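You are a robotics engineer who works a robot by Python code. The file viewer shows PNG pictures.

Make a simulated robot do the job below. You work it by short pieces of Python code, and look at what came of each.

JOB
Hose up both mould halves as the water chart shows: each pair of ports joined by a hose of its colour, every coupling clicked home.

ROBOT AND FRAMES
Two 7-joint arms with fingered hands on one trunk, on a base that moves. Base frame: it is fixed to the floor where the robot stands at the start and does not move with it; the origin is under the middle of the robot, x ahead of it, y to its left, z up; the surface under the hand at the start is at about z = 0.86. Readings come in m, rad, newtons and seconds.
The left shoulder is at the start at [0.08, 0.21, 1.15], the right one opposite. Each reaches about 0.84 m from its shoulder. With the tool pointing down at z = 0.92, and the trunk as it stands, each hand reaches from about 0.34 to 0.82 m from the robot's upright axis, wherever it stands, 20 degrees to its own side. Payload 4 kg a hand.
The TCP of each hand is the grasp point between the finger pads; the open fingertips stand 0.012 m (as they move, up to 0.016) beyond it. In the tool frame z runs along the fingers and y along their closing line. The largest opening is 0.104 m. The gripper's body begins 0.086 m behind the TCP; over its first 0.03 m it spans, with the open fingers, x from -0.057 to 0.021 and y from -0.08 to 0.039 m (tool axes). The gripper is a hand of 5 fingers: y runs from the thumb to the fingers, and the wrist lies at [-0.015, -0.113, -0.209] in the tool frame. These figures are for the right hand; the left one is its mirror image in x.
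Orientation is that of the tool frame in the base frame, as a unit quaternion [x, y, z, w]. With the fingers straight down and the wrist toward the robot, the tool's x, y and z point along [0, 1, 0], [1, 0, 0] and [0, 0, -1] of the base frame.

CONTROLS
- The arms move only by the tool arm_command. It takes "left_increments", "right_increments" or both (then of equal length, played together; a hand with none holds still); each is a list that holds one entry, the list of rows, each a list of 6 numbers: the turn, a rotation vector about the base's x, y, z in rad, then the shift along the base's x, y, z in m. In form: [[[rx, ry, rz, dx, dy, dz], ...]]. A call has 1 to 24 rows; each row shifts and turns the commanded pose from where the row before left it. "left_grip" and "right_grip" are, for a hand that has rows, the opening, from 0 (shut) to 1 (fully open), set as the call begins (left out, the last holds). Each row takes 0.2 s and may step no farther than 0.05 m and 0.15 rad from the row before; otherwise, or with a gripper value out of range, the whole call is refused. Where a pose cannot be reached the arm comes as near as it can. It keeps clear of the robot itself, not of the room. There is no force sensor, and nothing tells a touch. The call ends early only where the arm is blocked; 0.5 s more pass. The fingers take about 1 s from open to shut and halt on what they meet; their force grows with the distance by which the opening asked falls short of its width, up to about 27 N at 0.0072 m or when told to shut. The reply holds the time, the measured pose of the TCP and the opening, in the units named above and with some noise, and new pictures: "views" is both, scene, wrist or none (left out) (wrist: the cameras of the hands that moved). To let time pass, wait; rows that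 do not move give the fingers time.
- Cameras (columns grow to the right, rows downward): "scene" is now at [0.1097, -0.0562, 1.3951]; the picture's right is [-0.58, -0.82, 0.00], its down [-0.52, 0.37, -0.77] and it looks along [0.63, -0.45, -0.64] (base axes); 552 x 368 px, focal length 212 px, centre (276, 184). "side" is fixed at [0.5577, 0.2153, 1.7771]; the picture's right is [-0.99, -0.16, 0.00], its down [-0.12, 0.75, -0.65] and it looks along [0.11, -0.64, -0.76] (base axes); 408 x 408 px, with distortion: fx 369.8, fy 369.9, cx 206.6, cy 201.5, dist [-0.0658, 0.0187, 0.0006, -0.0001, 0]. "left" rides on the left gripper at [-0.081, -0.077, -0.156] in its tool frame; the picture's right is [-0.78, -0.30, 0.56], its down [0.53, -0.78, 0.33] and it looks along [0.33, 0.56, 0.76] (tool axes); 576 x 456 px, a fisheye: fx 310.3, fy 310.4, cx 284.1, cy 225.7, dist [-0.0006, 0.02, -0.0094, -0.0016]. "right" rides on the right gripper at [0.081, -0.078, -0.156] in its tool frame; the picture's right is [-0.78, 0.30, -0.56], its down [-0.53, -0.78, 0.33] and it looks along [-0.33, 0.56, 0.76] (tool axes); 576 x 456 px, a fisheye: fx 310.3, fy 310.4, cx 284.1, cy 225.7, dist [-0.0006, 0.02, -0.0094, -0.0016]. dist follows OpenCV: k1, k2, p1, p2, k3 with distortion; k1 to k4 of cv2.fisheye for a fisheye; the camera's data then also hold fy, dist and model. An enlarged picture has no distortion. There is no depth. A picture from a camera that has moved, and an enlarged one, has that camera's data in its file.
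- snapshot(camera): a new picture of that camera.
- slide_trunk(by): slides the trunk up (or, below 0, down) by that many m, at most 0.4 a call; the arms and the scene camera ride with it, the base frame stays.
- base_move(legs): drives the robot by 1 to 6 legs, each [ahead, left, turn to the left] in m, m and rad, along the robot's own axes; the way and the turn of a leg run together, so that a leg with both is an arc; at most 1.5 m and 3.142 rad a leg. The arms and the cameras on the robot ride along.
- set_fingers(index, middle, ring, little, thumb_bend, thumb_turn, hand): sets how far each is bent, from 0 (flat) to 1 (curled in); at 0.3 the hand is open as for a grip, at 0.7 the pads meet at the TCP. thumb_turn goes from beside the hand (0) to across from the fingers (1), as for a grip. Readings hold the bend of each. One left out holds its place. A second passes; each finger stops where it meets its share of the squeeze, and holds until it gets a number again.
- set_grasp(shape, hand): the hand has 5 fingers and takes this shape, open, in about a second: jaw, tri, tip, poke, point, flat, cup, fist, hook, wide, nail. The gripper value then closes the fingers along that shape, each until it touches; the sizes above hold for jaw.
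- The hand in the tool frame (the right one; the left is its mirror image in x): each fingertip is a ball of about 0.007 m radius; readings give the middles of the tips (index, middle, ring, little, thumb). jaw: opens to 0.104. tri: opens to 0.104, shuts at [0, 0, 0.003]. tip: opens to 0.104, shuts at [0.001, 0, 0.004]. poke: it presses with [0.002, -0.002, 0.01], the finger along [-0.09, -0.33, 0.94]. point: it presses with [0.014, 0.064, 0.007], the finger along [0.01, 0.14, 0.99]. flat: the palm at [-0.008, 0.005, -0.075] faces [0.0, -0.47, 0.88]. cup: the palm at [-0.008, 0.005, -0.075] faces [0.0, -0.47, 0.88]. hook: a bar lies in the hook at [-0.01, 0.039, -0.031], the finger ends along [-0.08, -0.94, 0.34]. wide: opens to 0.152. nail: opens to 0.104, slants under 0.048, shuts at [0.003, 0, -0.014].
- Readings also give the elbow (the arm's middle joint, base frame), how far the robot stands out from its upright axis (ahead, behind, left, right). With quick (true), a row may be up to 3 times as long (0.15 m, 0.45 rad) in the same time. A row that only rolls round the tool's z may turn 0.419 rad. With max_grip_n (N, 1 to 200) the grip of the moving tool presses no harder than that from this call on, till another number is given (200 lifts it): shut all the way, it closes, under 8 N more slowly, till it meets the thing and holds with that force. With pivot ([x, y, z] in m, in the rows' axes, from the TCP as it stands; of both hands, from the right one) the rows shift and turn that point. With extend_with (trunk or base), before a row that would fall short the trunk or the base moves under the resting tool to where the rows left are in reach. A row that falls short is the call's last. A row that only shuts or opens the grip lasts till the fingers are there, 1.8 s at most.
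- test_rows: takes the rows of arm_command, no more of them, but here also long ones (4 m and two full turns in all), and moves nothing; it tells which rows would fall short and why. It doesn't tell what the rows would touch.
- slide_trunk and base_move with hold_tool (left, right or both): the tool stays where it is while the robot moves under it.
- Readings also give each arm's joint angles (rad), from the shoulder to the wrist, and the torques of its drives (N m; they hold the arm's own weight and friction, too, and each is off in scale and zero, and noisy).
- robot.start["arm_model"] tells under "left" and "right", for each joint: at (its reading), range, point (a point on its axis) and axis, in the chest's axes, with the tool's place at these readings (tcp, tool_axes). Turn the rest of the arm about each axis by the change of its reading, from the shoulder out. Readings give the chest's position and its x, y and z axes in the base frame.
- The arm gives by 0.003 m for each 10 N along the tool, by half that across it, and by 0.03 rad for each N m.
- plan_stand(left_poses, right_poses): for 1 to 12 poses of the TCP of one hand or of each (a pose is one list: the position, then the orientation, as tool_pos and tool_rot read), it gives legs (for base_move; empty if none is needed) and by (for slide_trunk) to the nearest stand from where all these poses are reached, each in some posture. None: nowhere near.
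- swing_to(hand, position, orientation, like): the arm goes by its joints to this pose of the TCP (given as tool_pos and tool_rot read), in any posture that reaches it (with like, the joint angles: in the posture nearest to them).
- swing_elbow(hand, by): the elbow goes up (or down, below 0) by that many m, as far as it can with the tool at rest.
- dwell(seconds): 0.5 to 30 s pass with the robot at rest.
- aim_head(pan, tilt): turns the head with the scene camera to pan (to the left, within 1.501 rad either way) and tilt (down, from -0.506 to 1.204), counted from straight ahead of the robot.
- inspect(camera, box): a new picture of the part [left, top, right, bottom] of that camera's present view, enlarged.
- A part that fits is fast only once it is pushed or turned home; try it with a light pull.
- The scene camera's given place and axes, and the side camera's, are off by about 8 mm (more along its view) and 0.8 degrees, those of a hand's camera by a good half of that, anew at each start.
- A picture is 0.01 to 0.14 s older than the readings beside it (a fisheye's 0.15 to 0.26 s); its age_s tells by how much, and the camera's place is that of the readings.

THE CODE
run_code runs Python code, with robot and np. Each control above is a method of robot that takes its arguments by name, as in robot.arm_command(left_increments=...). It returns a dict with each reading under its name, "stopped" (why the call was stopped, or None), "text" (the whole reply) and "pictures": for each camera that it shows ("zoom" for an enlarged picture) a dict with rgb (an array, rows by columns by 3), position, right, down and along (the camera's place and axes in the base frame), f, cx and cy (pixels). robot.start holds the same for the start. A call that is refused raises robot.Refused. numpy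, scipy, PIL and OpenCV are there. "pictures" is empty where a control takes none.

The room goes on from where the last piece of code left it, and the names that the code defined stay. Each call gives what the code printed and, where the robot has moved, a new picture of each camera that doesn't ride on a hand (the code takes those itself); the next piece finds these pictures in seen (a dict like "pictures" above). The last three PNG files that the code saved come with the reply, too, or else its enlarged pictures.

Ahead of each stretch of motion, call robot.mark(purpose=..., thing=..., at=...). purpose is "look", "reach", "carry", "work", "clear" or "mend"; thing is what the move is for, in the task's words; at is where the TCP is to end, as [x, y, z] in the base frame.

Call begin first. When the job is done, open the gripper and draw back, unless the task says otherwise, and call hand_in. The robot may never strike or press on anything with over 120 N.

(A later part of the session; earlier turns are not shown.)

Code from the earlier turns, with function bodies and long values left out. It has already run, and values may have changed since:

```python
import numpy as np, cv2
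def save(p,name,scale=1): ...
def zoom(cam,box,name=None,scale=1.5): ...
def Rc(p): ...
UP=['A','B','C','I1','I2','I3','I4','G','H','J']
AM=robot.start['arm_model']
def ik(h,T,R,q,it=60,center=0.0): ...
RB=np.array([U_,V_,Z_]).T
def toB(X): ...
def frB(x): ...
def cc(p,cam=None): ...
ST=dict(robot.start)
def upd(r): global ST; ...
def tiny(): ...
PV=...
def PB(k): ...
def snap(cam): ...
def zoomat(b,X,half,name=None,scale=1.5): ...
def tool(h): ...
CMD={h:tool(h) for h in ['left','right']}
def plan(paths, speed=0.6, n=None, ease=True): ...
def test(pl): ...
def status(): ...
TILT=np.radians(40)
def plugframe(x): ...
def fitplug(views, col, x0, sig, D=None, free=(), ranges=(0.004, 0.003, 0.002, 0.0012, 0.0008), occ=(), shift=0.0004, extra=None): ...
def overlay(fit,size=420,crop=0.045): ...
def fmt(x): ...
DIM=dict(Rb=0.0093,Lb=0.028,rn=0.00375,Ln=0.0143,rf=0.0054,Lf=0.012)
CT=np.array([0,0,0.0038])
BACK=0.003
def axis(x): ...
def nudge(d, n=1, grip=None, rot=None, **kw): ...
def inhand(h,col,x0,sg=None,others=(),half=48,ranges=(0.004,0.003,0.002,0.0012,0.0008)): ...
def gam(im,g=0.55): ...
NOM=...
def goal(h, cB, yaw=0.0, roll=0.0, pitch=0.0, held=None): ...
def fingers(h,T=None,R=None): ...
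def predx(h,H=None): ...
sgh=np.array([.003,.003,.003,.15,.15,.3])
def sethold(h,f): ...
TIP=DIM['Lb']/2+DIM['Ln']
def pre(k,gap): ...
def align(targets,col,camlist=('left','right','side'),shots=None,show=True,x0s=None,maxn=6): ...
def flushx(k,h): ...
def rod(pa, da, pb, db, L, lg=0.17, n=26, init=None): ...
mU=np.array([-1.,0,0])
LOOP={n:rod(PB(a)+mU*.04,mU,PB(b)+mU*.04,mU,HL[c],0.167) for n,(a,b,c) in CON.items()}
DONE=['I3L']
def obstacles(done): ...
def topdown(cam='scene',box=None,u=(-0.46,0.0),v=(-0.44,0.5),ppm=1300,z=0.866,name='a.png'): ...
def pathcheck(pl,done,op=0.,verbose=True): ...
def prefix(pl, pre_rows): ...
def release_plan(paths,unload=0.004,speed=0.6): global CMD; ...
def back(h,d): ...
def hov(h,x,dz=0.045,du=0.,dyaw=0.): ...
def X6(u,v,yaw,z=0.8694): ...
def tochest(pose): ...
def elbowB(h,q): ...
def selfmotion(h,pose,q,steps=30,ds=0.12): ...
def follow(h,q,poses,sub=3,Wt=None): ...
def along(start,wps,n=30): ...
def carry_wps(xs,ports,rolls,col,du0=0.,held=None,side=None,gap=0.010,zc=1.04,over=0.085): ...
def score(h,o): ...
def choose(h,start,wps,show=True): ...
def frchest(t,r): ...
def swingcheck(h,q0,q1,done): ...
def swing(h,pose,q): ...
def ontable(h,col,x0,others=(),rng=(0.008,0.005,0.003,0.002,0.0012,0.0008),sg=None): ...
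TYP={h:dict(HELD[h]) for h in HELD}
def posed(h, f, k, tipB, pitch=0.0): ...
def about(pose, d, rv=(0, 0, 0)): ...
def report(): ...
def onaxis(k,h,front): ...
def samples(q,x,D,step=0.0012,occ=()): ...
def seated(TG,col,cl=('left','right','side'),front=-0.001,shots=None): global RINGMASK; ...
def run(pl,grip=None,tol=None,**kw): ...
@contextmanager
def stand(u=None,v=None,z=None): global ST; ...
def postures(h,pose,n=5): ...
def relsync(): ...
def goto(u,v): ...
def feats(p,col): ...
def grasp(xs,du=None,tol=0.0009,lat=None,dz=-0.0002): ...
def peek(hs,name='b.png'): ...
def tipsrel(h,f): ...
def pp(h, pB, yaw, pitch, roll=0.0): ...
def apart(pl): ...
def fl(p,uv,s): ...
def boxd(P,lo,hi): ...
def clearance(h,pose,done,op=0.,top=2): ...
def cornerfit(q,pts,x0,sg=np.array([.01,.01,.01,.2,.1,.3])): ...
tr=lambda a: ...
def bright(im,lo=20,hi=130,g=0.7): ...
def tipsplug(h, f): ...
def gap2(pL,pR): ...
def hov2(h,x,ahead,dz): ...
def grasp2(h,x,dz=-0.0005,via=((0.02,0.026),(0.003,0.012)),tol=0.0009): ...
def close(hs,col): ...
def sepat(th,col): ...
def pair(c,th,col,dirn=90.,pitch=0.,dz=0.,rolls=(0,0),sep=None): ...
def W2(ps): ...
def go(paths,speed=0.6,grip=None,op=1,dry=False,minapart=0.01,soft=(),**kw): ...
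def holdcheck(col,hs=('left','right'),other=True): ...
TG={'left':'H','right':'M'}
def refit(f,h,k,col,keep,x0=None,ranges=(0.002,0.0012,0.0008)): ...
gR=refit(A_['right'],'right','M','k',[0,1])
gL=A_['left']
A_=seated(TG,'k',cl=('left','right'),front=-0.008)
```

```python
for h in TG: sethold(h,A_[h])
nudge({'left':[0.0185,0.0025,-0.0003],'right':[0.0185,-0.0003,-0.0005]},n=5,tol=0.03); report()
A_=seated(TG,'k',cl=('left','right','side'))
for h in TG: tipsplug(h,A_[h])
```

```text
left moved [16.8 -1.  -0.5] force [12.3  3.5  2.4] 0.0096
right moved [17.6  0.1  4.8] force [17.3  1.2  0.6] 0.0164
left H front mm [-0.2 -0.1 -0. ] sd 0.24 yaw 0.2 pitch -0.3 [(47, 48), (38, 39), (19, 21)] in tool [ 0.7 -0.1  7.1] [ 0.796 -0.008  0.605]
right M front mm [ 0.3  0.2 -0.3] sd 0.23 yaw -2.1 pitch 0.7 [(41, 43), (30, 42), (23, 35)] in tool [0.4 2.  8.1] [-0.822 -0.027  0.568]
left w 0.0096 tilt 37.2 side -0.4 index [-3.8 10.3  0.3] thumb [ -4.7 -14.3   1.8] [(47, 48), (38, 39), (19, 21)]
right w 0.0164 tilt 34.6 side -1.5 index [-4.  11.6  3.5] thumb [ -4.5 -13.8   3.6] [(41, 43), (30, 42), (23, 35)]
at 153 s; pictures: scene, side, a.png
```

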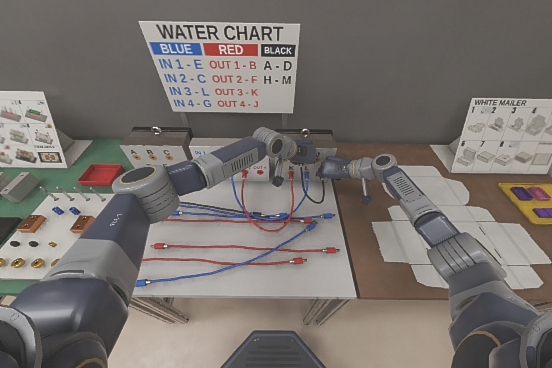

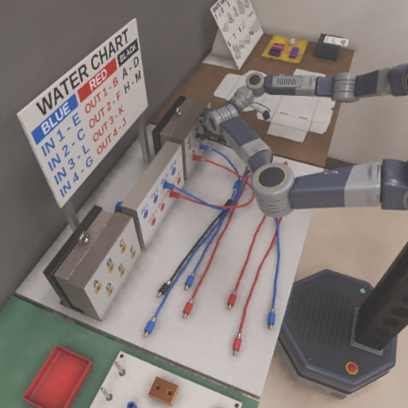

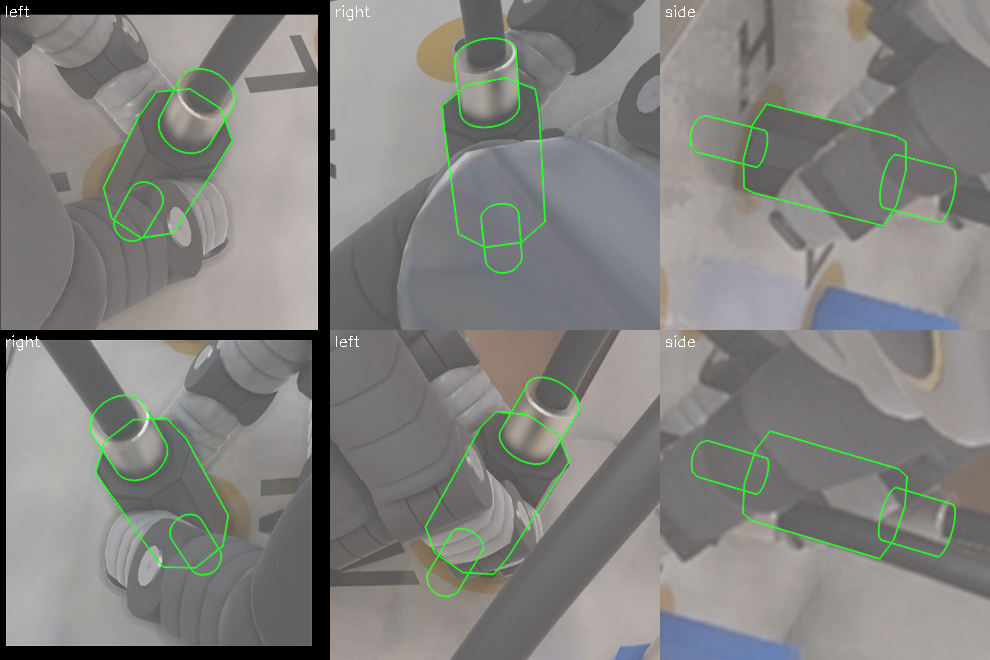

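```python
nudge({'left':[-0.017,-0.0025,0.0003],'right':[-0.0165,0.0003,0.0]},n=3,tol=0.03); report(); A_=seated(TG,'k',cl=('left','right'))
topdown(name='b.png');
```

```text
left moved [13.6  0.2 -1.8] force [-3.8  2.3  1. ] 0.0092
right moved [16.4  0.6  3.3] force [-4.2 -0.1  0.4] 0.0159
left H front mm [-0.3  0.  -0.2] sd 0.25 yaw 0.0 pitch 1.0 [(44, 46), (33, 34)] in tool [3.3 0.4 7.8] [0.804 0.007 0.594]
right M front mm [-0.1 -0.1 -0.1] sd 0.24 yaw -0.8 pitch 0.9 [(43, 44), (30, 41)] in tool [-1.6  1.4  7.4] [-0.817  0.003  0.577]
at 154 s; pictures: scene, side, a.png, b.png
```

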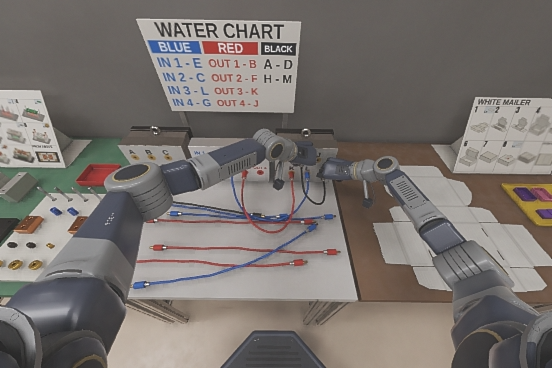

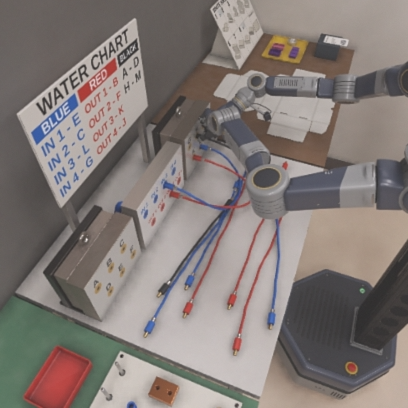

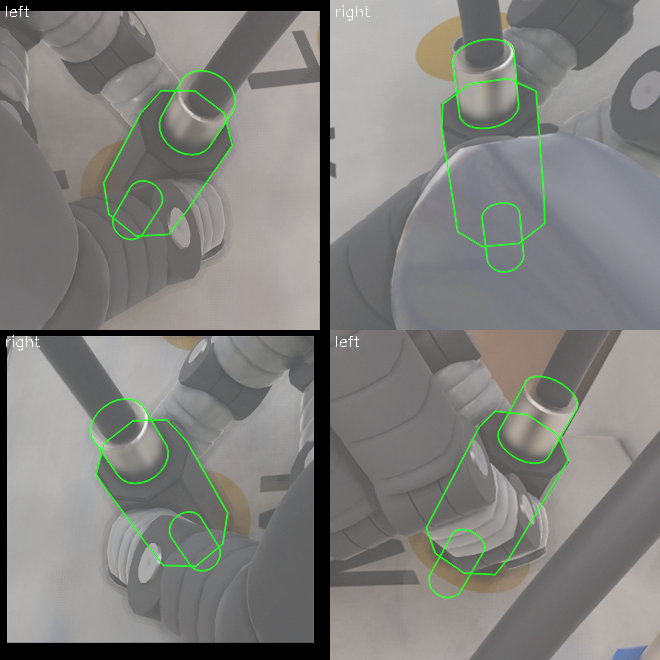

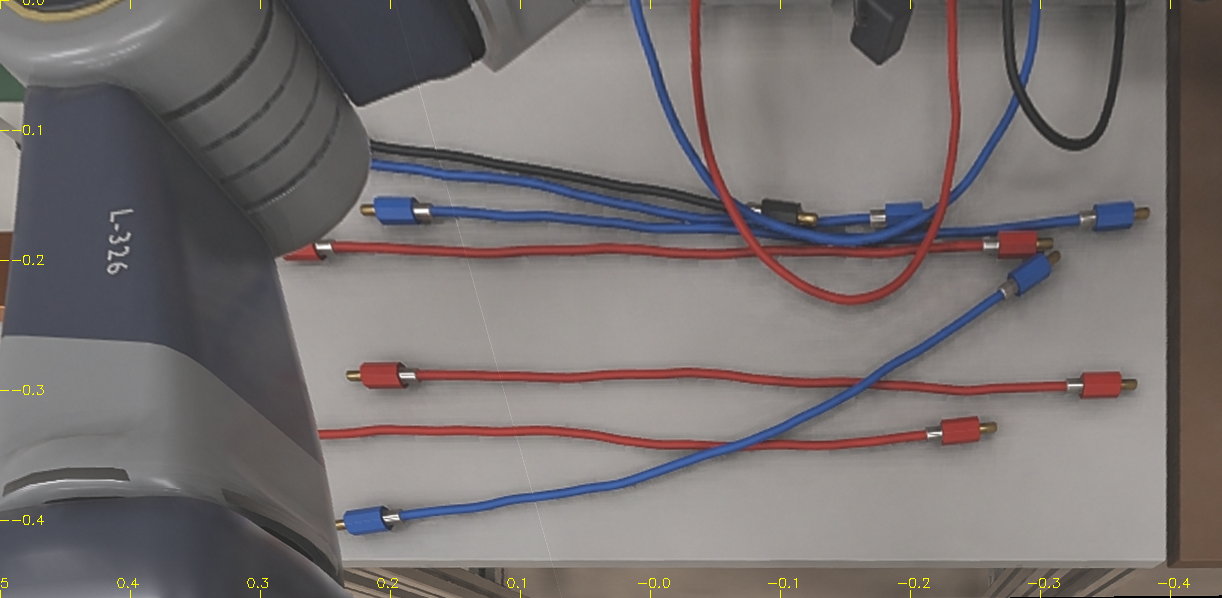

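```python
DONE.append('HM'); LOOP['HM']=rod(PB('H')+mU*.04,mU,PB('M')+mU*.04,mU,0.30,0.167); LOOP['AD']=rod(PB('A')+mU*.04,mU,PB('D')+mU*.04,mU,0.30,0.167)
def base_uv(): return toB(np.r_[ST['robot x, y, heading'][:2],0])[:2]
def sim(stages,q0=None,p0=None):
    # stages: list of ('base',u,v) or {hand:[poses]}; prints posture scores
    q={h:np.array((q0 or {}).get(h,ST[h+'_joint angles'])) for h in CMD}; P=dict(p0 or CMD); b=base_uv()
    for i,s in enumerate(stages):
        if isinstance(s,tuple):
            d=RB@np.array([s[1]-b[0],s[2]-b[1],0]); P={h:(P[h][0]+d,P[h][1]) for h in P}; b=np.array(s[1:3]); continue
        with stand(*b):
            for h,w in s.items():
                o=follow(h,q[h],along(P[h],w,8*len(w)),sub=2); sc_=score(h,o); q[h]=o[-1][0]; P[h]=w[-1]
                print(i,h,'margin',sc_['mg'],'j6',sc_['j6'],'elbow low',sc_['elz'],'in',sc_['inn'],'err',sc_['err'],q[h].round(1),elbowB(h,q[h]).round(2))
            print('   apart',gap2(P['left'],P['right']))
    return q,P
HELD={h:dict(TYP[h]) for h in TYP}
def dropwps(ports,rolls={'left':0,'right':0},side={},gap=0.008,col='r'):
    W={}
    for h,k in ports.items():
        pe=pre(k,gap); lo=k not in UP; sv=side.get(h,0.); sg=1 if h=='left' else -1
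        W[h]=[goal(h,np.r_[pe[:2]+[-0.045,sv+0.004*sg],1.025 if lo else 1.04],5*sg,rolls[h],8),goal(h,pe+[-0.012,sv*0.8,0.035 if lo else 0.014],0,rolls[h],2),goal(h,pe,0,rolls[h])]
    return W
x1=X6(-0.189,0.27,90); xt=X6(-0.232,-0.02,-82)
relsync()
rel={'left':[back('left',[-0.02,0,0.035]),pp('left',[-0.13,-0.17,1.06],30,0)],'right':[back('right',[-0.008,-0.012,0.04]),pp('right',[-0.13,-0.43,1.05],-30,0)]}
pull=[pp('left',[-0.2,0.30,0.895],92,8),pp('left',[-0.25,0.40,0.94],97,22),pp('left',[-0.30,0.515,0.96],97,28)]
mid=[pair([-0.27,0.24,1.0],12,'r',95,22),pair([-0.24,0.16,1.07],35,'r',90,22)]
DW=dropwps({'left':'O4','right':'J'}); m2=pair([-0.15,-0.19,1.07],65,'r',90,16)
stg=[rel,('base',-0.76,0.18),{'left':[hov('left',x1,0.05),hov('left',x1,0)],'right':[pp('right',[-0.22,-0.10,1.03],-45,0)]},{'left':pull,'right':[hov('right',xt,0.05),hov('right',xt,0)]},W2(mid),('base',-0.69,-0.13),{'left':[m2[0]]+DW['left'],'right':[m2[1]]+DW['right']}]
sim(stg); tiny()
```

```text
0 left margin 0.79 j6 0.59 elbow low 1.2 in 0.27 err 0.0 [ 0.4  1.4 -1.5  1.7  0.5 -1.2  0.2] [-0.34  0.16  1.21]
0 right margin 0.66 j6 0.76 elbow low 1.1 in 0.38 err 0.0 [ 1.2  1.1 -1.4  1.9  0.9 -0.9 -0.7] [-0.53 -0.64  1.14]
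   apart (152, 'index', 'palm')
2 left margin 0.35 j6 1.23 elbow low 1.12 in 0.23 err 0.0 [-0.   1.  -1.6  1.   0.2 -1.6  1. ] [-0.42  0.41  1.12]
2 right margin 0.62 j6 0.93 elbow low 1.11 in 0.45 err 0.0 [ 1.2  1.  -1.5  1.9  0.6 -1.1 -0.3] [-0.61 -0.27  1.11]
   apart (141, 'wrist', 'palm')
3 left margin 0.01 j6 1.59 elbow low 1.12 in 0.23 err 0.0 [ 0.7  1.1 -2.1  1.7  0.  -2.   0.9] [-0.48  0.58  1.16]
3 right margin 0.45 j6 1.1 elbow low 1.03 in 0.32 err 0.0 [ 0.6  0.6 -1.5  1.5 -0.3 -1.4  0.5] [-0.55 -0.14  1.03]
   apart (126, 'wrist', 'wrist')
4 left margin 0.05 j6 1.45 elbow low 1.17 in 0.41 err 0.0 [ 0.8  1.5 -1.9  2.1  0.2 -1.5  0.5] [-0.48  0.62  1.26]
4 right margin 0.3 j6 1.35 elbow low 1.03 in 0.32 err 0.0 [ 1.1  1.  -1.6  2.1 -0.  -1.3 -0.1] [-0.58 -0.26  1.11]
   apart (239, 'camera', 'camera')
6 left margin 0.04 j6 -0.26 elbow low 1.26 in 0.28 err 0.0 [ 0.2  1.6 -2.5  1.1  0.8  0.3  0.3] [-0.32  0.14  1.31]
6 right margin 0.43 j6 0.28 elbow low 1.11 in 0.43 err 0.0 [ 0.8  1.3 -1.6  1.2  2.  -0.7 -1.8] [-0.42 -0.56  1.21]
   apart (151, 'ring', 'index')
at 154 s; pictures: t.png
```

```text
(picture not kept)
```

```python
print(AM['left']['lim'],AM['right']['lim'],TILT,BACK,TIP,CT)
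status()
```

```text
[[-1.8675  1.8675]
 [-1.1519  2.1642]
 [-2.5656  2.5656]
 [ 0.0349  2.5656]
 [-2.8623  2.8623]
 [-2.0071  2.0071]
 [-3.002   3.002 ]] [[-1.8675  1.8675]
 [-1.1519  2.1642]
 [-2.5656  2.5656]
 [ 0.0349  2.5656]
 [-2.8623  2.8623]
 [-2.0071  2.0071]
 [-3.002   3.002 ]] 0.6981317007977318 0.003 0.0283 [0.     0.     0.0038]
left tcp [-0.0233 -0.2564  0.988 ] err mm [ 3. -0.  0.] rot err deg [0. 0. 0.] w 0.0092 elbow [-0.33  0.09  1.2 ] q [ 0.11  1.29 -1.52  0.96  1.36 -0.56 -0.96]
right tcp [-0.0186 -0.3503  0.9201] err mm [ 3. -0.  0.] rot err deg [0. 0. 0.] w 0.0159 elbow [-0.43 -0.54  1.1 ] q [ 0.68  0.95 -1.18  0.87  1.85 -0.9  -2.03]
at 154 s; pictures: none, as the robot has not moved
```

```python
b=snap('side'); save(zoom('side',[0,0,408,408]),'b.png')
b2=snap('scene'); save(b2,'c.png',2)
td=topdown('side',name='a.png')
print(base_uv(), ST['chest position'])
```

```text
[-0.6888 -0.169 ] [0.0917, -0.5157, 1.2778]
at 154 s; pictures: b.png, c.png, a.png
```

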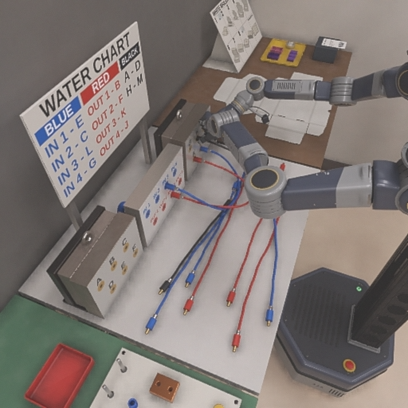

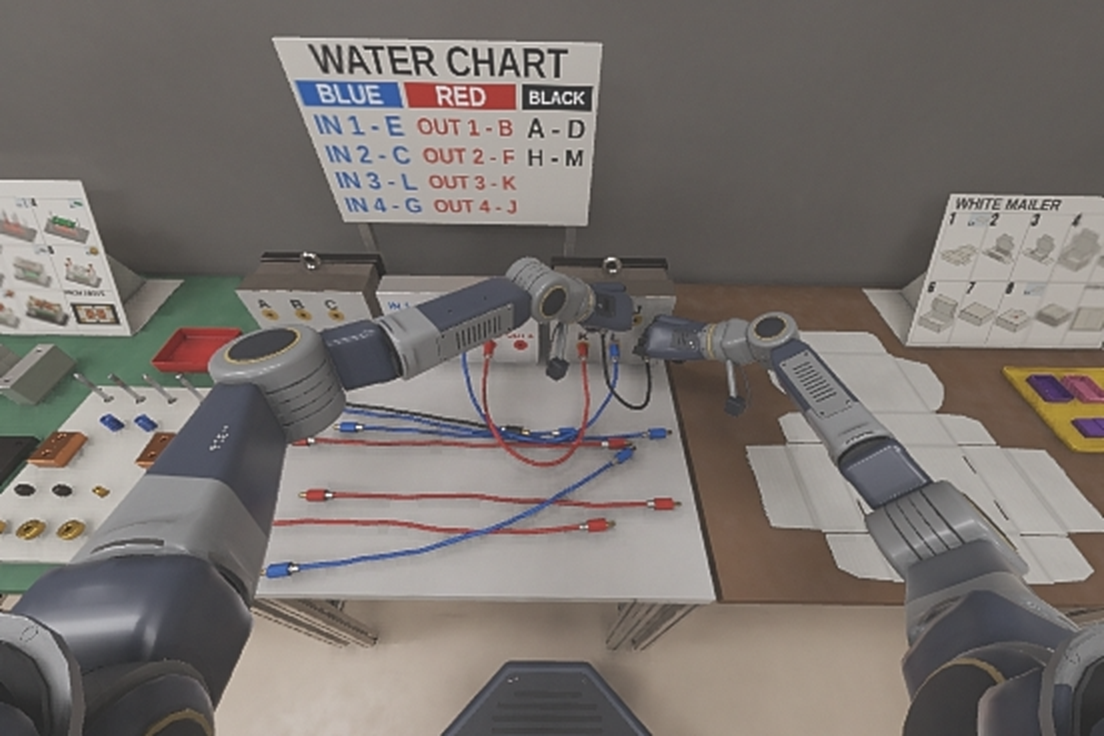

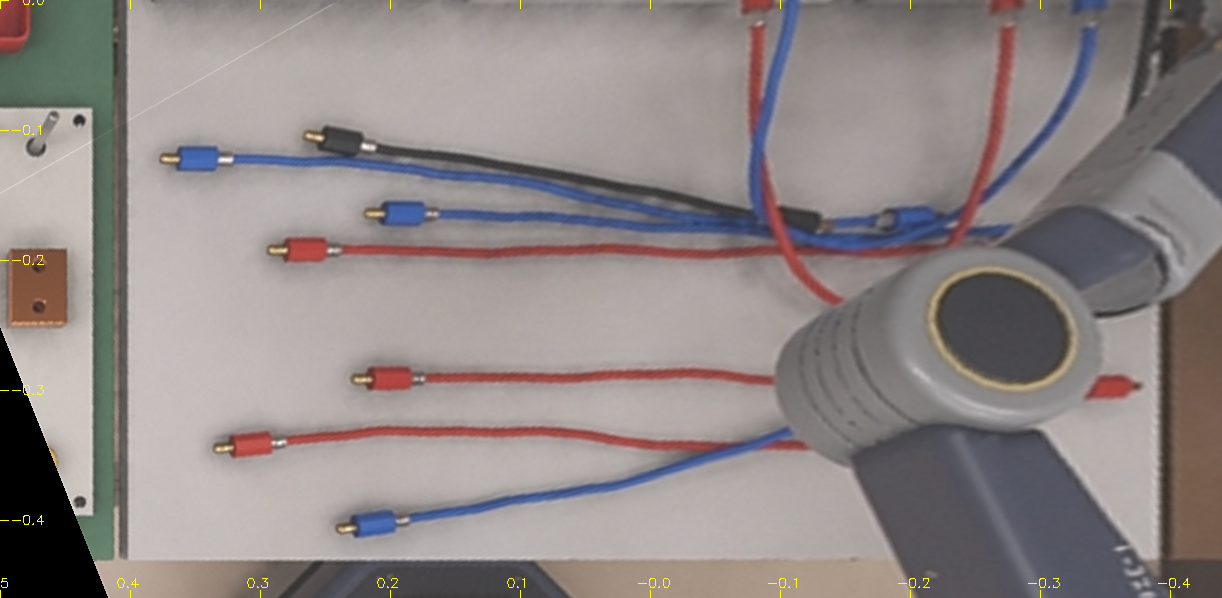

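```python
def show(p,h,H=None):
    H=H or TYP[h]; c=toB(p[0]+p[1]@H['ct']); a=(p[1]@H['at'])@RB; return c.round(3).tolist(),round(np.degrees(np.arctan2(a[1],a[0])),1),round(np.degrees(np.arcsin(a[2])),1)
for i,s in enumerate(stg):
    if isinstance(s,tuple): print(i,s)
    else:
        for h in s: print(i,h,[show(p,h) for p in s[h]])
q_,P_=sim(stg)
```

```text
0 left [([-0.039, -0.256, 1.019], np.float64(2.6), np.float64(0.1)), ([-0.126, -0.167, 1.059], np.float64(32.2), np.float64(2.8))]
0 right [([-0.023, -0.362, 0.956], np.float64(-2.7), np.float64(-1.4)), ([-0.126, -0.433, 1.049], np.float64(-32.2), np.float64(2.8))]
1 ('base', -0.76, 0.18)
2 left [([-0.19, 0.272, 0.918], np.float64(92.2), np.float64(2.8)), ([-0.19, 0.272, 0.868], np.float64(92.2), np.float64(2.8))]
2 right [([-0.217, -0.104, 1.029], np.float64(-47.2), np.float64(2.8))]
3 left [([-0.201, 0.305, 0.895], np.float64(94.2), np.float64(10.8)), ([-0.251, 0.405, 0.941], np.float64(99.4), np.float64(24.8)), ([-0.301, 0.52, 0.961], np.float64(99.5), np.float64(30.8))]
3 right [([-0.232, -0.022, 0.918], np.float64(-84.2), np.float64(2.8)), ([-0.232, -0.022, 0.868], np.float64(-84.2), np.float64(2.8))]
4 left [([-0.294, 0.51, 1.0], np.float64(83.0), np.float64(22.0)), ([-0.24, 0.406, 1.07], np.float64(55.0), np.float64(22.0))]
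4 right [([-0.246, -0.03, 1.0], np.float64(-73.0), np.float64(22.0)), ([-0.24, -0.086, 1.07], np.float64(-55.0), np.float64(22.0))]
5 ('base', -0.69, -0.13)
6 left [([-0.15, -0.006, 1.07], np.float64(25.0), np.float64(16.0)), ([-0.081, -0.101, 1.025], np.float64(5.0), np.float64(8.0)), ([-0.048, -0.105, 0.95], np.float64(-0.0), np.float64(2.0)), ([-0.036, -0.105, 0.915], np.float64(0.0), np.float64(-0.0))]
6 right [([-0.15, -0.374, 1.07], np.float64(-25.0), np.float64(16.0)), ([-0.081, -0.321, 1.04], np.float64(-5.0), np.float64(8.0)), ([-0.048, -0.317, 0.999], np.float64(0.0), np.float64(2.0)), ([-0.036, -0.317, 0.985], np.float64(-0.0), np.float64(-0.0))]
0 left margin 0.79 j6 0.59 elbow low 1.2 in 0.27 err 0.0 [ 0.4  1.4 -1.5  1.7  0.5 -1.2  0.2] [-0.34  0.16  1.21]
0 right margin 0.66 j6 0.76 elbow low 1.1 in 0.38 err 0.0 [ 1.2  1.1 -1.4  1.9  0.9 -0.9 -0.7] [-0.53 -0.64  1.14]
   apart (152, 'index', 'palm')
2 left margin 0.35 j6 1.23 elbow low 1.12 in 0.23 err 0.0 [-0.   1.  -1.6  1.   0.2 -1.6  1. ] [-0.42  0.41  1.12]
2 right margin 0.62 j6 0.93 elbow low 1.11 in 0.45 err 0.0 [ 1.2  1.  -1.5  1.9  0.6 -1.1 -0.3] [-0.61 -0.27  1.11]
   apart (141, 'wrist', 'palm')
3 left margin 0.01 j6 1.59 elbow low 1.12 in 0.23 err 0.0 [ 0.7  1.1 -2.1  1.7  0.  -2.   0.9] [-0.48  0.58  1.16]
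3 right margin 0.45 j6 1.1 elbow low 1.03 in 0.32 err 0.0 [ 0.6  0.6 -1.5  1.5 -0.3 -1.4  0.5] [-0.55 -0.14  1.03]
   apart (126, 'wrist', 'wrist')
4 left margin 0.05 j6 1.45 elbow low 1.17 in 0.41 err 0.0 [ 0.8  1.5 -1.9  2.1  0.2 -1.5  0.5] [-0.48  0.62  1.26]
4 right margin 0.3 j6 1.35 elbow low 1.03 in 0.32 err 0.0 [ 1.1  1.  -1.6  2.1 -0.  -1.3 -0.1] [-0.58 -0.26  1.11]
   apart (239, 'camera', 'camera')
6 left margin 0.04 j6 -0.26 elbow low 1.26 in 0.28 err 0.0 [ 0.2  1.6 -2.5  1.1  0.8  0.3  0.3] [-0.32  0.14  1.31]
6 right margin 0.43 j6 0.28 elbow low 1.11 in 0.43 err 0.0 [ 0.8  1.3 -1.6  1.2  2.  -0.7 -1.8] [-0.42 -0.56  1.21]
   apart (151, 'ring', 'index')
at 154 s; pictures: none, as the robot has not moved
```

```python
import io,contextlib,time
def simq(stages,q0,p0,b0,hs=('left','right')):
    q={h:np.array(q0[h]) for h in hs}; P=dict(p0); b=np.array(b0); out={h:[] for h in hs}
    for i,s in enumerate(stages):
        if isinstance(s,tuple):
            d=RB@np.array([s[1]-b[0],s[2]-b[1],0]); P={h:(P[h][0]+d,P[h][1]) for h in P}; b=np.array(s[1:3]); continue
        with stand(*b):
            for h,w in s.items():
                if h not in hs: continue
                o=follow(h,q[h],along(P[h],w,5*len(w)),sub=2); sc_=score(h,o); q[h]=o[-1][0]; P[h]=w[-1]; out[h].append(sc_)
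    return out
def mk(ub,vb,vp=-0.13,up=-0.69,lead=(-0.28,0.52,0.935),ly=95,lp=24):
    pull=[goal('left',[-0.197,0.305,0.885],92,0,9),goal('left',[-0.235,0.405,0.92],ly,0,lp-4),goal('left',lead,ly,0,lp)]
    xt=X6(-0.215,-0.02,-85)
    mid=[pair([-0.255,0.24,1.0],12,'r',93,20),pair([-0.24,0.16,1.07],35,'r',90,20)]
    m2=pair([-0.15,vp-0.06,1.07],65,'r',90,16)
    DW=dropwps({'left':'O4','right':'J'})
    return [{'left':[hov('left',x1,0.0)]},{'left':pull,'right':[hov('right',xt,0.05),hov('right',xt,0.0)]},W2(mid),('base',up,vp),{'left':[m2[0]]+DW['left'],'right':[m2[1]]+DW['right']}]
t0=time.time()
for ub,vb in [(-0.76,0.18),(-0.76,0.12),(-0.80,0.18),(-0.80,0.12),(-0.84,0.15)]:
    S=mk(ub,vb)
    with stand(ub,vb):
        p0={'left':hov('left',x1,0.05),'right':goal('right',[-0.217,-0.104,1.03],-47)}
        for h in ['left','right']:
            q,e,mg=ik(h,*tochest(p0[h]),[0.7,0.6,-1.3,1.5,-0.2,-1.2,0.4],it=150); SM=selfmotion(h,p0[h],q,14,0.2); res=[]
            for q in SM[::2]:
                ez=elbowB(h,q)[2]
                if ez<0.98 or ez>1.25: continue
                o=simq(S,{h:q},p0,(ub,vb),hs=(h,))[h]; res.append((round(min(a['s'] for a in o),2),round(ez,2),[(a['mg'],a['j6'],a['elz']) for a in o],q.round(2)))
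            res.sort(key=lambda a:-a[0]); print(ub,vb,h,str(res[0]).replace('np.float64',''))
print(time.time()-t0)
```

```text
-0.76 0.18 left ((-8.71), (1.11), [((0.41), (1.31), (1.14)), ((0.01), (1.36), (1.15)), ((0.21), (1.54), (1.15)), ((0.04), (0.33), (1.19))], array([ 0.01,  0.98, -1.36,  1.11,  0.06, -1.68,  0.82]))
-0.76 0.18 right ((-3.88), (0.99), [((0.71), (0.65), (1.03)), ((0.94), (0.68), (1.01)), ((0.04), (1.1), (1.06))], array([ 0.37,  0.39, -0.17,  1.92,  0.3 , -1.45, -1.1 ]))
-0.76 0.12 left ((-5.5), (1.14), [((0.55), (1.39), (1.14)), ((0.03), (1.43), (1.13)), ((0.14), (1.61), (1.13)), ((0.03), (0.41), (1.18))], array([ 0.23,  1.09, -1.63,  1.26,  0.24, -1.63,  0.91]))
-0.76 0.12 right ((-2.49), (1.05), [((0.68), (0.89), (1.04)), ((0.48), (0.75), (1.04)), ((0.13), (0.62), (1.13))], array([ 0.96,  0.75, -1.23,  1.95,  0.4 , -1.29, -0.42]))
-0.8 0.18 left ((-12.17), (1.04), [((0.0), (0.97), (1.2)), ((0.0), (0.98), (1.15)), ((0.03), (1.21), (1.15)), ((0.0), (0.31), (1.14))], array([-0.52,  0.75, -0.04,  0.92, -0.85, -1.38,  0.35]))
-0.8 0.18 right ((-5.12), (1.08), [((0.03), (0.42), (1.14)), ((0.48), (0.22), (1.14)), ((0.02), (0.34), (1.2))], array([ 1.03,  0.87, -1.2 ,  1.77,  0.6 , -1.14, -0.55]))
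-0.8 0.12 left ((-6.69), (1.03), [((0.06), (1.08), (1.15)), ((0.06), (1.11), (1.13)), ((0.41), (1.37), (1.12)), ((0.03), (0.38), (1.15))], array([-0.56,  0.65,  0.23,  1.08, -0.95, -1.27,  0.17]))
-0.8 0.12 right ((-3.73), (1.0), [((0.64), (0.66), (1.05)), ((0.77), (0.7), (1.02)), ((0.0), (1.0), (1.05))], array([ 0.07,  0.47, -0.06,  1.8 ,  0.12, -1.39, -0.99]))
-0.84 0.15 left ((-12.36), (1.19), [((0.75), (1.18), (1.17)), ((0.5), (1.21), (1.18)), ((0.04), (0.93), (1.19)), ((0.04), (0.28), (1.2))], array([-0.04,  1.26, -1.75,  0.78,  0.53, -1.36,  0.89]))
-0.84 0.15 right ((-5.73), (1.21), [((0.32), (0.44), (1.13)), ((0.07), (0.4), (1.14)), ((0.04), (0.51), (1.17))], array([ 0.94,  1.33, -1.59,  1.63,  0.73, -0.87, -0.09]))
56.90037798881531
at 154 s; pictures: none, as the robot has not moved
```

```python
def seeds(h,pose,ub,vb,lo=0.98,hi=1.25,step=2):
    with stand(ub,vb):
        q,e,mg=ik(h,*tochest(pose),[0.7,0.6,-1.3,1.5,-0.2,-1.2,0.4],it=150); SM=selfmotion(h,pose,q,14,0.2)
        return [(q,elbowB(h,q)[2]) for q in SM[::step] if lo<elbowB(h,q)[2]<hi and q[2]<-0.5]
def best(S,p0,ub,vb,hs=('left','right'),top=1):
    out={}
    for h in hs:
        res=[]
        for q,ez in seeds(h,p0[h],ub,vb):
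            o=simq(S,{h:q},p0,(ub,vb),hs=(h,))[h]; res.append((round(min(a['s'] for a in o),2),round(ez,2),[(a['mg'],a['j6'],a['elz']) for a in o],q.round(2),o[-1]['qend']))
        res.sort(key=lambda a:-a[0]); out[h]=res[0] if res else None
        for r_ in res[:top]: print(ub,vb,h,str(r_).replace('np.float64','').replace('array',''))
    return out
p0={'left':hov('left',x1,0.05),'right':goal('right',[-0.217,-0.104,1.03],-47)}
t0=time.time()
for ub,vb in [(-0.76,0.18),(-0.76,0.12),(-0.80,0.18),(-0.80,0.12),(-0.84,0.15)]:
    best(mk(ub,vb),p0,ub,vb)
print(time.time()-t0)
```

```text
-0.76 0.18 left ((0.23), (1.07), [((0.36), (1.56), (1.06)), ((0.23), (1.6), (1.03)), ((0.37), (1.47), (1.04)), ((0.45), (0.56), (1.09))], ([-0.05,  0.85, -1.1 ,  1.11, -0.18, -1.67,  0.68]), ([ 0.43,  1.1 , -1.51,  1.07,  1.51, -0.56, -1.41]))
-0.76 0.18 right ((0.35), (1.06), [((0.47), (1.22), (1.02)), ((0.35), (1.34), (1.02)), ((0.43), (0.67), (1.06))], ([ 1.16,  0.8 , -1.26,  1.92,  0.57, -1.2 , -0.56]), ([ 0.81,  1.18, -1.42,  1.17,  1.76, -0.86, -1.73]))
-0.76 0.12 left ((0.34), (1.06), [((0.4), (1.52), (1.05)), ((0.34), (1.49), (1.03)), ((0.44), (1.28), (1.04)), ((0.43), (0.55), (1.1))], ([ 0.16,  0.78, -1.15,  1.26, -0.21, -1.63,  0.59]), ([ 0.43,  1.11, -1.54,  1.07,  1.54, -0.55, -1.41]))
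-0.76 0.12 right ((0.29), (1.02), [((0.42), (1.35), (1.01)), ((0.29), (1.45), (1.02)), ((0.43), (1.0), (1.02))], ([ 0.82,  0.57, -0.99,  1.95,  0.32, -1.36, -0.61]), ([ 0.74,  1.01, -1.11,  1.17,  1.47, -1.04, -1.72]))
-0.8 0.18 left ((0.34), (1.08), [((0.49), (1.43), (1.07)), ((0.35), (1.47), (1.02)), ((0.51), (1.38), (1.02)), ((0.51), (0.69), (1.05))], ([-0.15,  0.89, -0.93,  0.92, -0.24, -1.54,  0.62]), ([ 0.4 ,  0.97, -1.28,  1.07,  1.32, -0.69, -1.44]))
-0.8 0.18 right ((0.41), (1.08), [((0.54), (1.17), (1.04)), ((0.41), (1.29), (1.04)), ((0.51), (0.68), (1.08))], ([ 1.03,  0.87, -1.2 ,  1.77,  0.6 , -1.14, -0.55]), ([ 0.81,  1.18, -1.41,  1.17,  1.75, -0.86, -1.72]))
-0.8 0.12 left ((0.35), (1.06), [((0.51), (1.41), (1.06)), ((0.45), (1.37), (1.01)), ((0.58), (1.24), (1.01)), ((0.5), (0.68), (1.05))], ([ 0.05,  0.82, -0.98,  1.08, -0.26, -1.52,  0.53]), ([ 0.41,  0.98, -1.3 ,  1.07,  1.34, -0.68, -1.44]))
-0.8 0.12 right ((0.37), (1.03), [((0.49), (1.3), (1.02)), ((0.37), (1.4), (1.03)), ((0.5), (1.03), (1.02))], ([ 0.72,  0.66, -0.92,  1.8 ,  0.35, -1.3 , -0.6 ]), ([ 0.73,  0.99, -1.07,  1.17,  1.44, -1.07, -1.72]))
-0.84 0.15 left ((0.35), (1.1), [((0.59), (1.29), (1.09)), ((0.47), (1.34), (1.03)), ((0.61), (1.25), (1.03)), ((0.51), (0.69), (1.06))], ([-0.12,  0.96, -0.92,  0.78, -0.21, -1.41,  0.58]), ([ 0.41,  0.97, -1.3 ,  1.07,  1.33, -0.69, -1.44]))
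-0.84 0.15 right ((0.48), (1.05), [((0.61), (1.21), (1.04)), ((0.49), (1.28), (1.04)), ((0.52), (1.03), (1.03))], ([ 0.71,  0.76, -0.88,  1.63,  0.45, -1.21, -0.66]), ([ 0.73,  0.99, -1.07,  1.17,  1.44, -1.07, -1.72]))
26.535833597183228
at 154 s; pictures: none, as the robot has not moved
```

```python
pl=release_plan(rel)
pathcheck(pl,DONE,1); print(test(pl)['text'][:200])
robot.mark(purpose='clear',thing='black hose H-M',at=rel['left'][-1][0].tolist())
r=run(pl,grip={'left':0.31,'right':0.31}); status()
save(zoomat(snap('scene'),frB(np.array([-0.06,-0.28,0.95])),70),'a.png')
```

```text
left 12 rows [(7, 'plug H', 'index', 0), (10, 'face', 'little', 0), (18, 'hose HM', 'index', 0), (53, 'plug K', 'thumb', 0)]
right 12 rows [(2, 'face', 'little', 0), (5, 'plug M', 'index', 0), (20, 'hose HM', 'index', 0), (24, 'plug L', 'index', 0)]
hands apart 46
every row is in reach
left fingertips at the last pose, as now bent (base frame): [[0.637, -0.648, 1.06], [0.602, -0.645, 1.115], [0.609, -0.641, 1.13], [0.614, -0.639, 1.141], [0.63, -0.624, 1.063]]

left tcp [-0.1322 -0.1741  1.0645] err mm [-0.1 -2.9  1.6] rot err deg [0.23 0.11 0.24] w 0.0345 elbow [-0.34  0.16  1.22] q [ 0.35  1.35 -1.55  1.71  0.54 -1.18  0.22]
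right tcp [-0.1316 -0.4292  1.0518] err mm [ 0.5 -0.4 -1.1] rot err deg [ 0.33  0.05 -0.07] w 0.0311 elbow [-0.53 -0.64  1.16] q [ 1.22  1.16 -1.48  1.86  0.94 -0.88 -0.63]
at 157 s; pictures: scene, side, a.png
```

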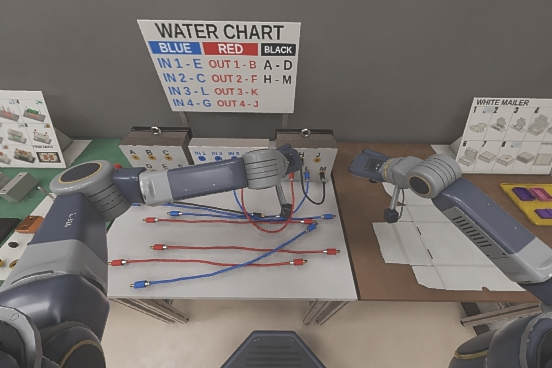

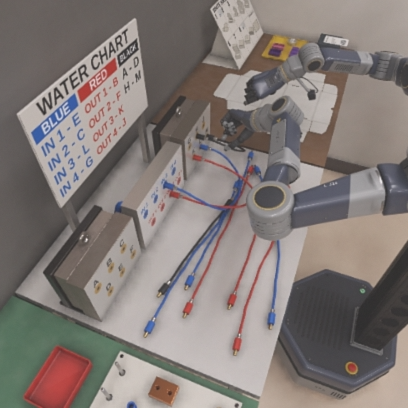

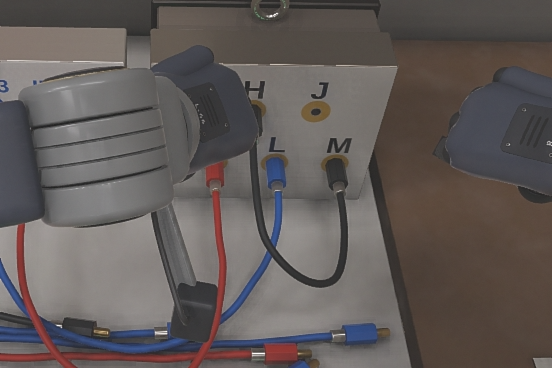

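```python
for rl in (-20,-10,0,10):
    DW=dropwps({'left':'O4','right':'J'},rolls={'left':rl,'right':0})
    print(rl,[clearance('left',p,DONE,0,3) for p in DW['left'][1:]+[goal('left',pre('O4',-0.0143),0,rl)]])
print([clearance('right',p,DONE,0,3) for p in DW['right'][1:]+[goal('right',pre('J',-0.0143),0,0)]])
robot.mark(purpose='reach',thing='red hose for OUT 4 - J',at=hov('left',x1,0.0)[0].tolist())
goto(-0.80,0.15); status()
td=topdown('scene',name='a.png')
```

```text
-20 [[(44, 'face', 'little'), (51, 'hose O3K', 'thumb'), (51, 'plug O3', 'thumb')], [(30, 'face', 'little'), (33, 'plug O3', 'thumb'), (35, 'hose O3K', 'thumb')], [(8, 'face', 'little'), (29, 'plug O3', 'thumb'), (37, 'hose O3K', 'thumb')]]
-10 [[(44, 'face', 'little'), (46, 'hose I3L', 'thumb'), (49, 'hose O3K', 'thumb')], [(30, 'face', 'little'), (32, 'hose O3K', 'thumb'), (32, 'plug O3', 'thumb')], [(8, 'face', 'little'), (26, 'plug O3', 'thumb'), (32, 'hose O3K', 'thumb')]]
0 [[(36, 'hose I3L', 'thumb'), (44, 'face', 'little'), (47, 'hose O3K', 'thumb')], [(27, 'hose I3L', 'thumb'), (27, 'hose O3K', 'thumb'), (29, 'plug O3', 'thumb')], [(8, 'face', 'little'), (23, 'plug O3', 'thumb'), (27, 'hose O3K', 'thumb')]]
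10 [[(24, 'hose I3L', 'thumb'), (44, 'face', 'little'), (45, 'hose O3K', 'thumb')], [(14, 'hose I3L', 'thumb'), (22, 'hose O3K', 'thumb'), (26, 'plug O3', 'thumb')], [(8, 'face', 'little'), (12, 'hose I3L', 'palm'), (19, 'plug O3', 'thumb')]]
[[(38, 'hose HM', 'index'), (40, 'plug H', 'index'), (45, 'face', 'thumb')], [(31, 'face', 'little'), (31, 'hose HM', 'index'), (33, 'plug H', 'index')], [(10, 'face', 'thumb'), (26, 'plug H', 'index'), (30, 'hose HM', 'index')]]
base [-0.7975  0.1386] 0.4
left tcp [-0.244   0.1339  1.0644] err mm [0. 0. 0.] rot err deg [0. 0. 0.] w 0.0345 elbow [-0.45  0.47  1.22] q [ 0.35  1.35 -1.55  1.72  0.54 -1.18  0.22]
right tcp [-0.245  -0.1223  1.0536] err mm [0. 0. 0.] rot err deg [0. 0. 0.] w 0.0311 elbow [-0.64 -0.34  1.16] q [ 1.22  1.16 -1.48  1.86  0.94 -0.89 -0.63]
at 160 s; pictures: scene, side, a.png
```

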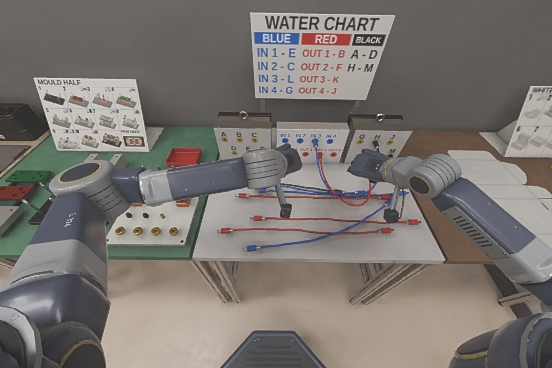

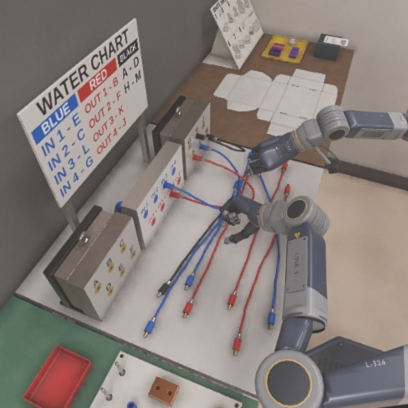

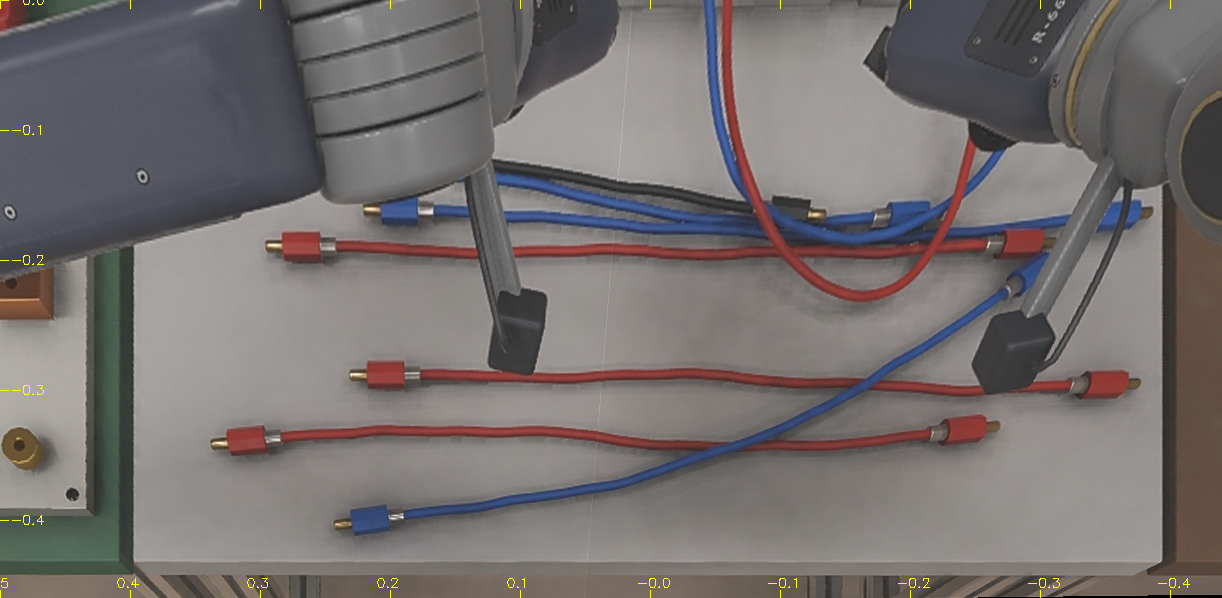

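```python
print({k:(LOOP[k][:,2].min().round(3),LOOP[k][:,0].min().round(3)) for k in LOOP})
ph=hov('left',x1,0.045)
b=base_uv(); o=best(mk(*b),{'left':ph,'right':CMD['right']},*b,hs=('left',))
ql=o['left'][3]
swingcheck('left',ST['left_joint angles'],ql,DONE)
```

```text
{'I3L': (np.float64(0.893), np.float64(-0.206)), 'O3K': (np.float64(0.864), np.float64(-0.234)), 'HM': (np.float64(0.913), np.float64(-0.16)), 'O4J': (np.float64(0.885), np.float64(-0.222)), 'I4G': (np.float64(0.915), np.float64(-0.236)), 'I1E': (np.float64(0.877), np.float64(-0.233)), 'O2F': (np.float64(0.864), np.float64(-0.234)), 'AD': (np.float64(0.906), np.float64(-0.165)), 'O1B': (np.float64(0.885), np.float64(-0.222)), 'I2C': (np.float64(0.921), np.float64(-0.229))}
-0.7974518006260075 0.1385705319743626 left ((0.35), (1.07), [((0.51), (1.41), (1.06)), ((0.42), (1.42), (1.01)), ((0.59), (1.28), (1.01)), ((0.52), (0.69), (1.05))], ([-0.01,  0.83, -0.96,  1.02, -0.26, -1.51,  0.57]), ([ 0.4 ,  0.98, -1.28,  1.05,  1.35, -0.69, -1.46]))
swing left [(77, 'table', 'middle', 20), (129, 'face', 'index', 13), (161, 'hose I3L', 'camera', 20)] tcp [[-0.24, 0.14, 1.07], [-0.2, 0.14, 1.07], [-0.17, 0.16, 1.05], [-0.16, 0.19, 1.02], [-0.17, 0.23, 0.97], [-0.19, 0.27, 0.92]]
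at 160 s; pictures: none, as the robot has not moved
```

```python
swing('left',ph,ql); status()
f1=ontable('left','r',x1,others=['side']); save(overlay(f1),'a.png'); peek(['left'])
```

```text
left tcp [-0.1898  0.2642  0.9166] err mm [-0.8 -0.4 -0.7] rot err deg [-0.08  0.14 -0.02] w 0.0345 elbow [-0.51  0.37  1.07] q [ 0.    0.83 -0.98  1.03 -0.25 -1.52  0.57]
right tcp [-0.2442 -0.1228  1.0525] err mm [ 0.9 -0.4 -1.1] rot err deg [-0.03  0.02 -0.03] w 0.0311 elbow [-0.64 -0.34  1.16] q [ 1.22  1.16 -1.48  1.86  0.94 -0.89 -0.63]
left u -0.1920 v 0.2669 z 0.8690 yaw 90.0 pitch 0.4 roll -1.1 [(86, 86), (98, 105)] [-0.  -0.   0.4  0.1]
at 162 s; pictures: scene, side, a.png, b.png
```

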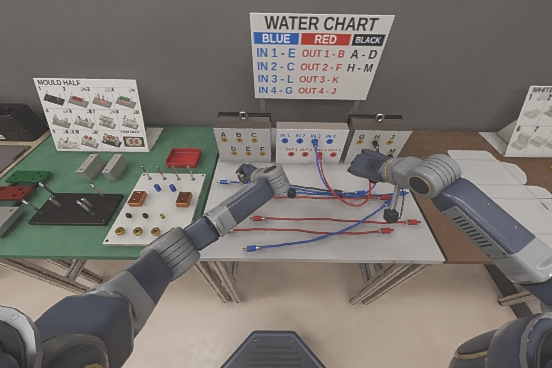

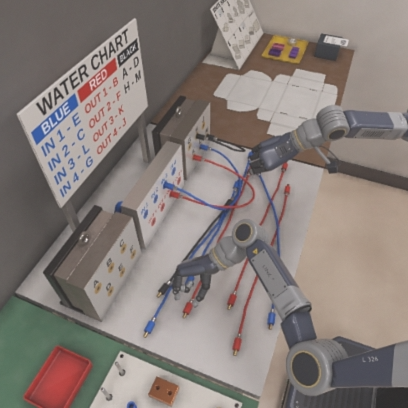

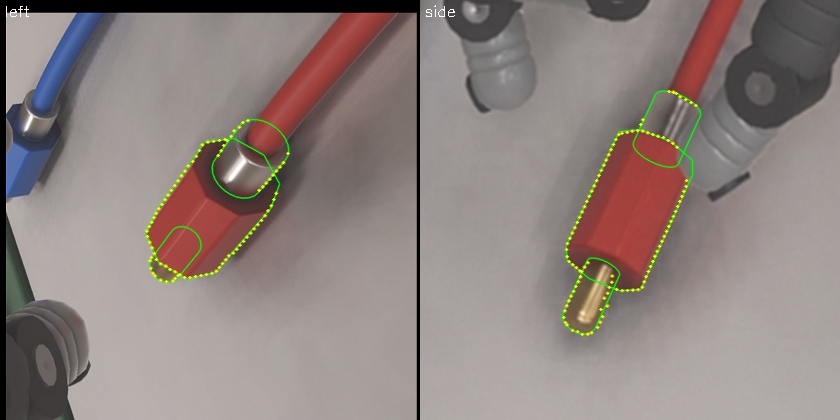

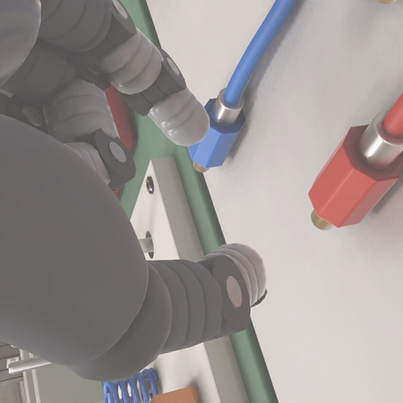

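```python
xl=f1['x'].copy(); xl[2]=0.8692; xl[4]=0
grasp({'left':xl},dz=-0.0004)
F=close(['left'],'r'); print(fmt(F['left']['x']))
```

```text
left pinch error mm [-0.3  0.3  1. ]
corrected ['left']
left w 0.0202 tilt 40.5 side 1.8 index [-5.1 12.1 -0.3] thumb [ -6.2 -14.2   1.2] [(39, 39)]
u -0.1901 v 0.2679 z 0.8685 yaw 88.2 pitch -0.5 roll 0.2
at 166 s; pictures: scene, side, a.png
```

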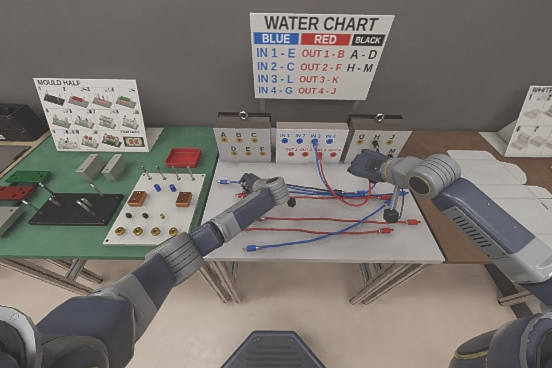

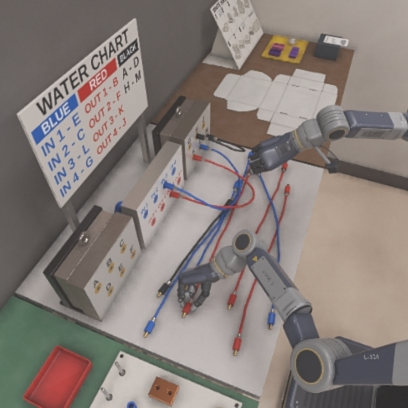

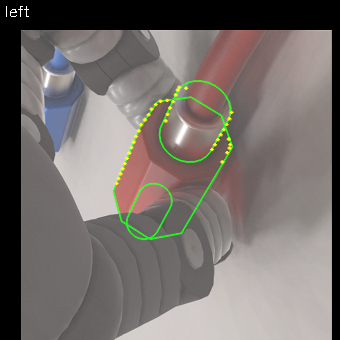

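```python
r=upd(snap.__globals__['robot'].snapshot(camera='left')) if False else None
f=inhand('left','r',predx('left',NOM['left']),sgh,others=['side']); sethold('left',f); tipsplug('left',f); print(fmt(f['x'])); save(gam(overlay(f,400,0.035),0.7),'a.png'); print(ST['left_grip_width'])
```

```text
left w 0.0202 tilt 39.6 side 0.7 index [-4.7 12.5 -0.7] thumb [ -5.2 -13.8   0.8] [(38, 39), (107, 113)]
u -0.1906 v 0.2672 z 0.8690 yaw 89.4 pitch 0.3 roll -0.4
0.0202
at 166 s; pictures: a.png
```

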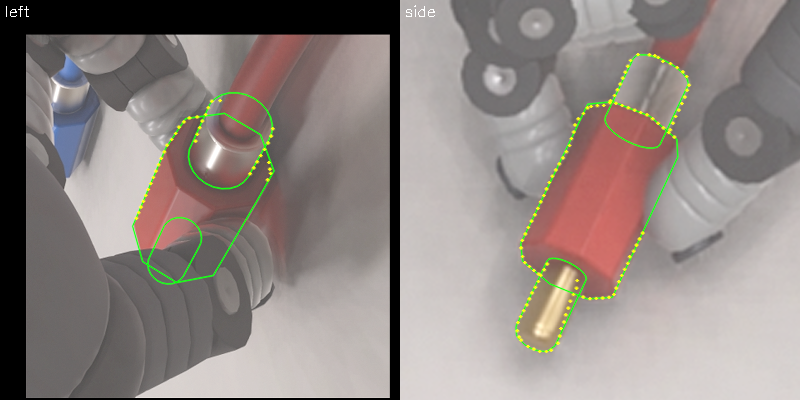

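```python
p=zoomat(snap('scene'),frB(np.array([-0.25,0.53,0.87])),60,name='a.png',scale=1.8)
td=topdown('scene',u=(-0.46,-0.04),v=(0.3,0.75),ppm=1500,name='b.png')
td=topdown('side',u=(-0.46,-0.04),v=(0.3,0.6),ppm=1500,name='c.png')
```

```text
at 166 s; pictures: a.png, b.png, c.png
```

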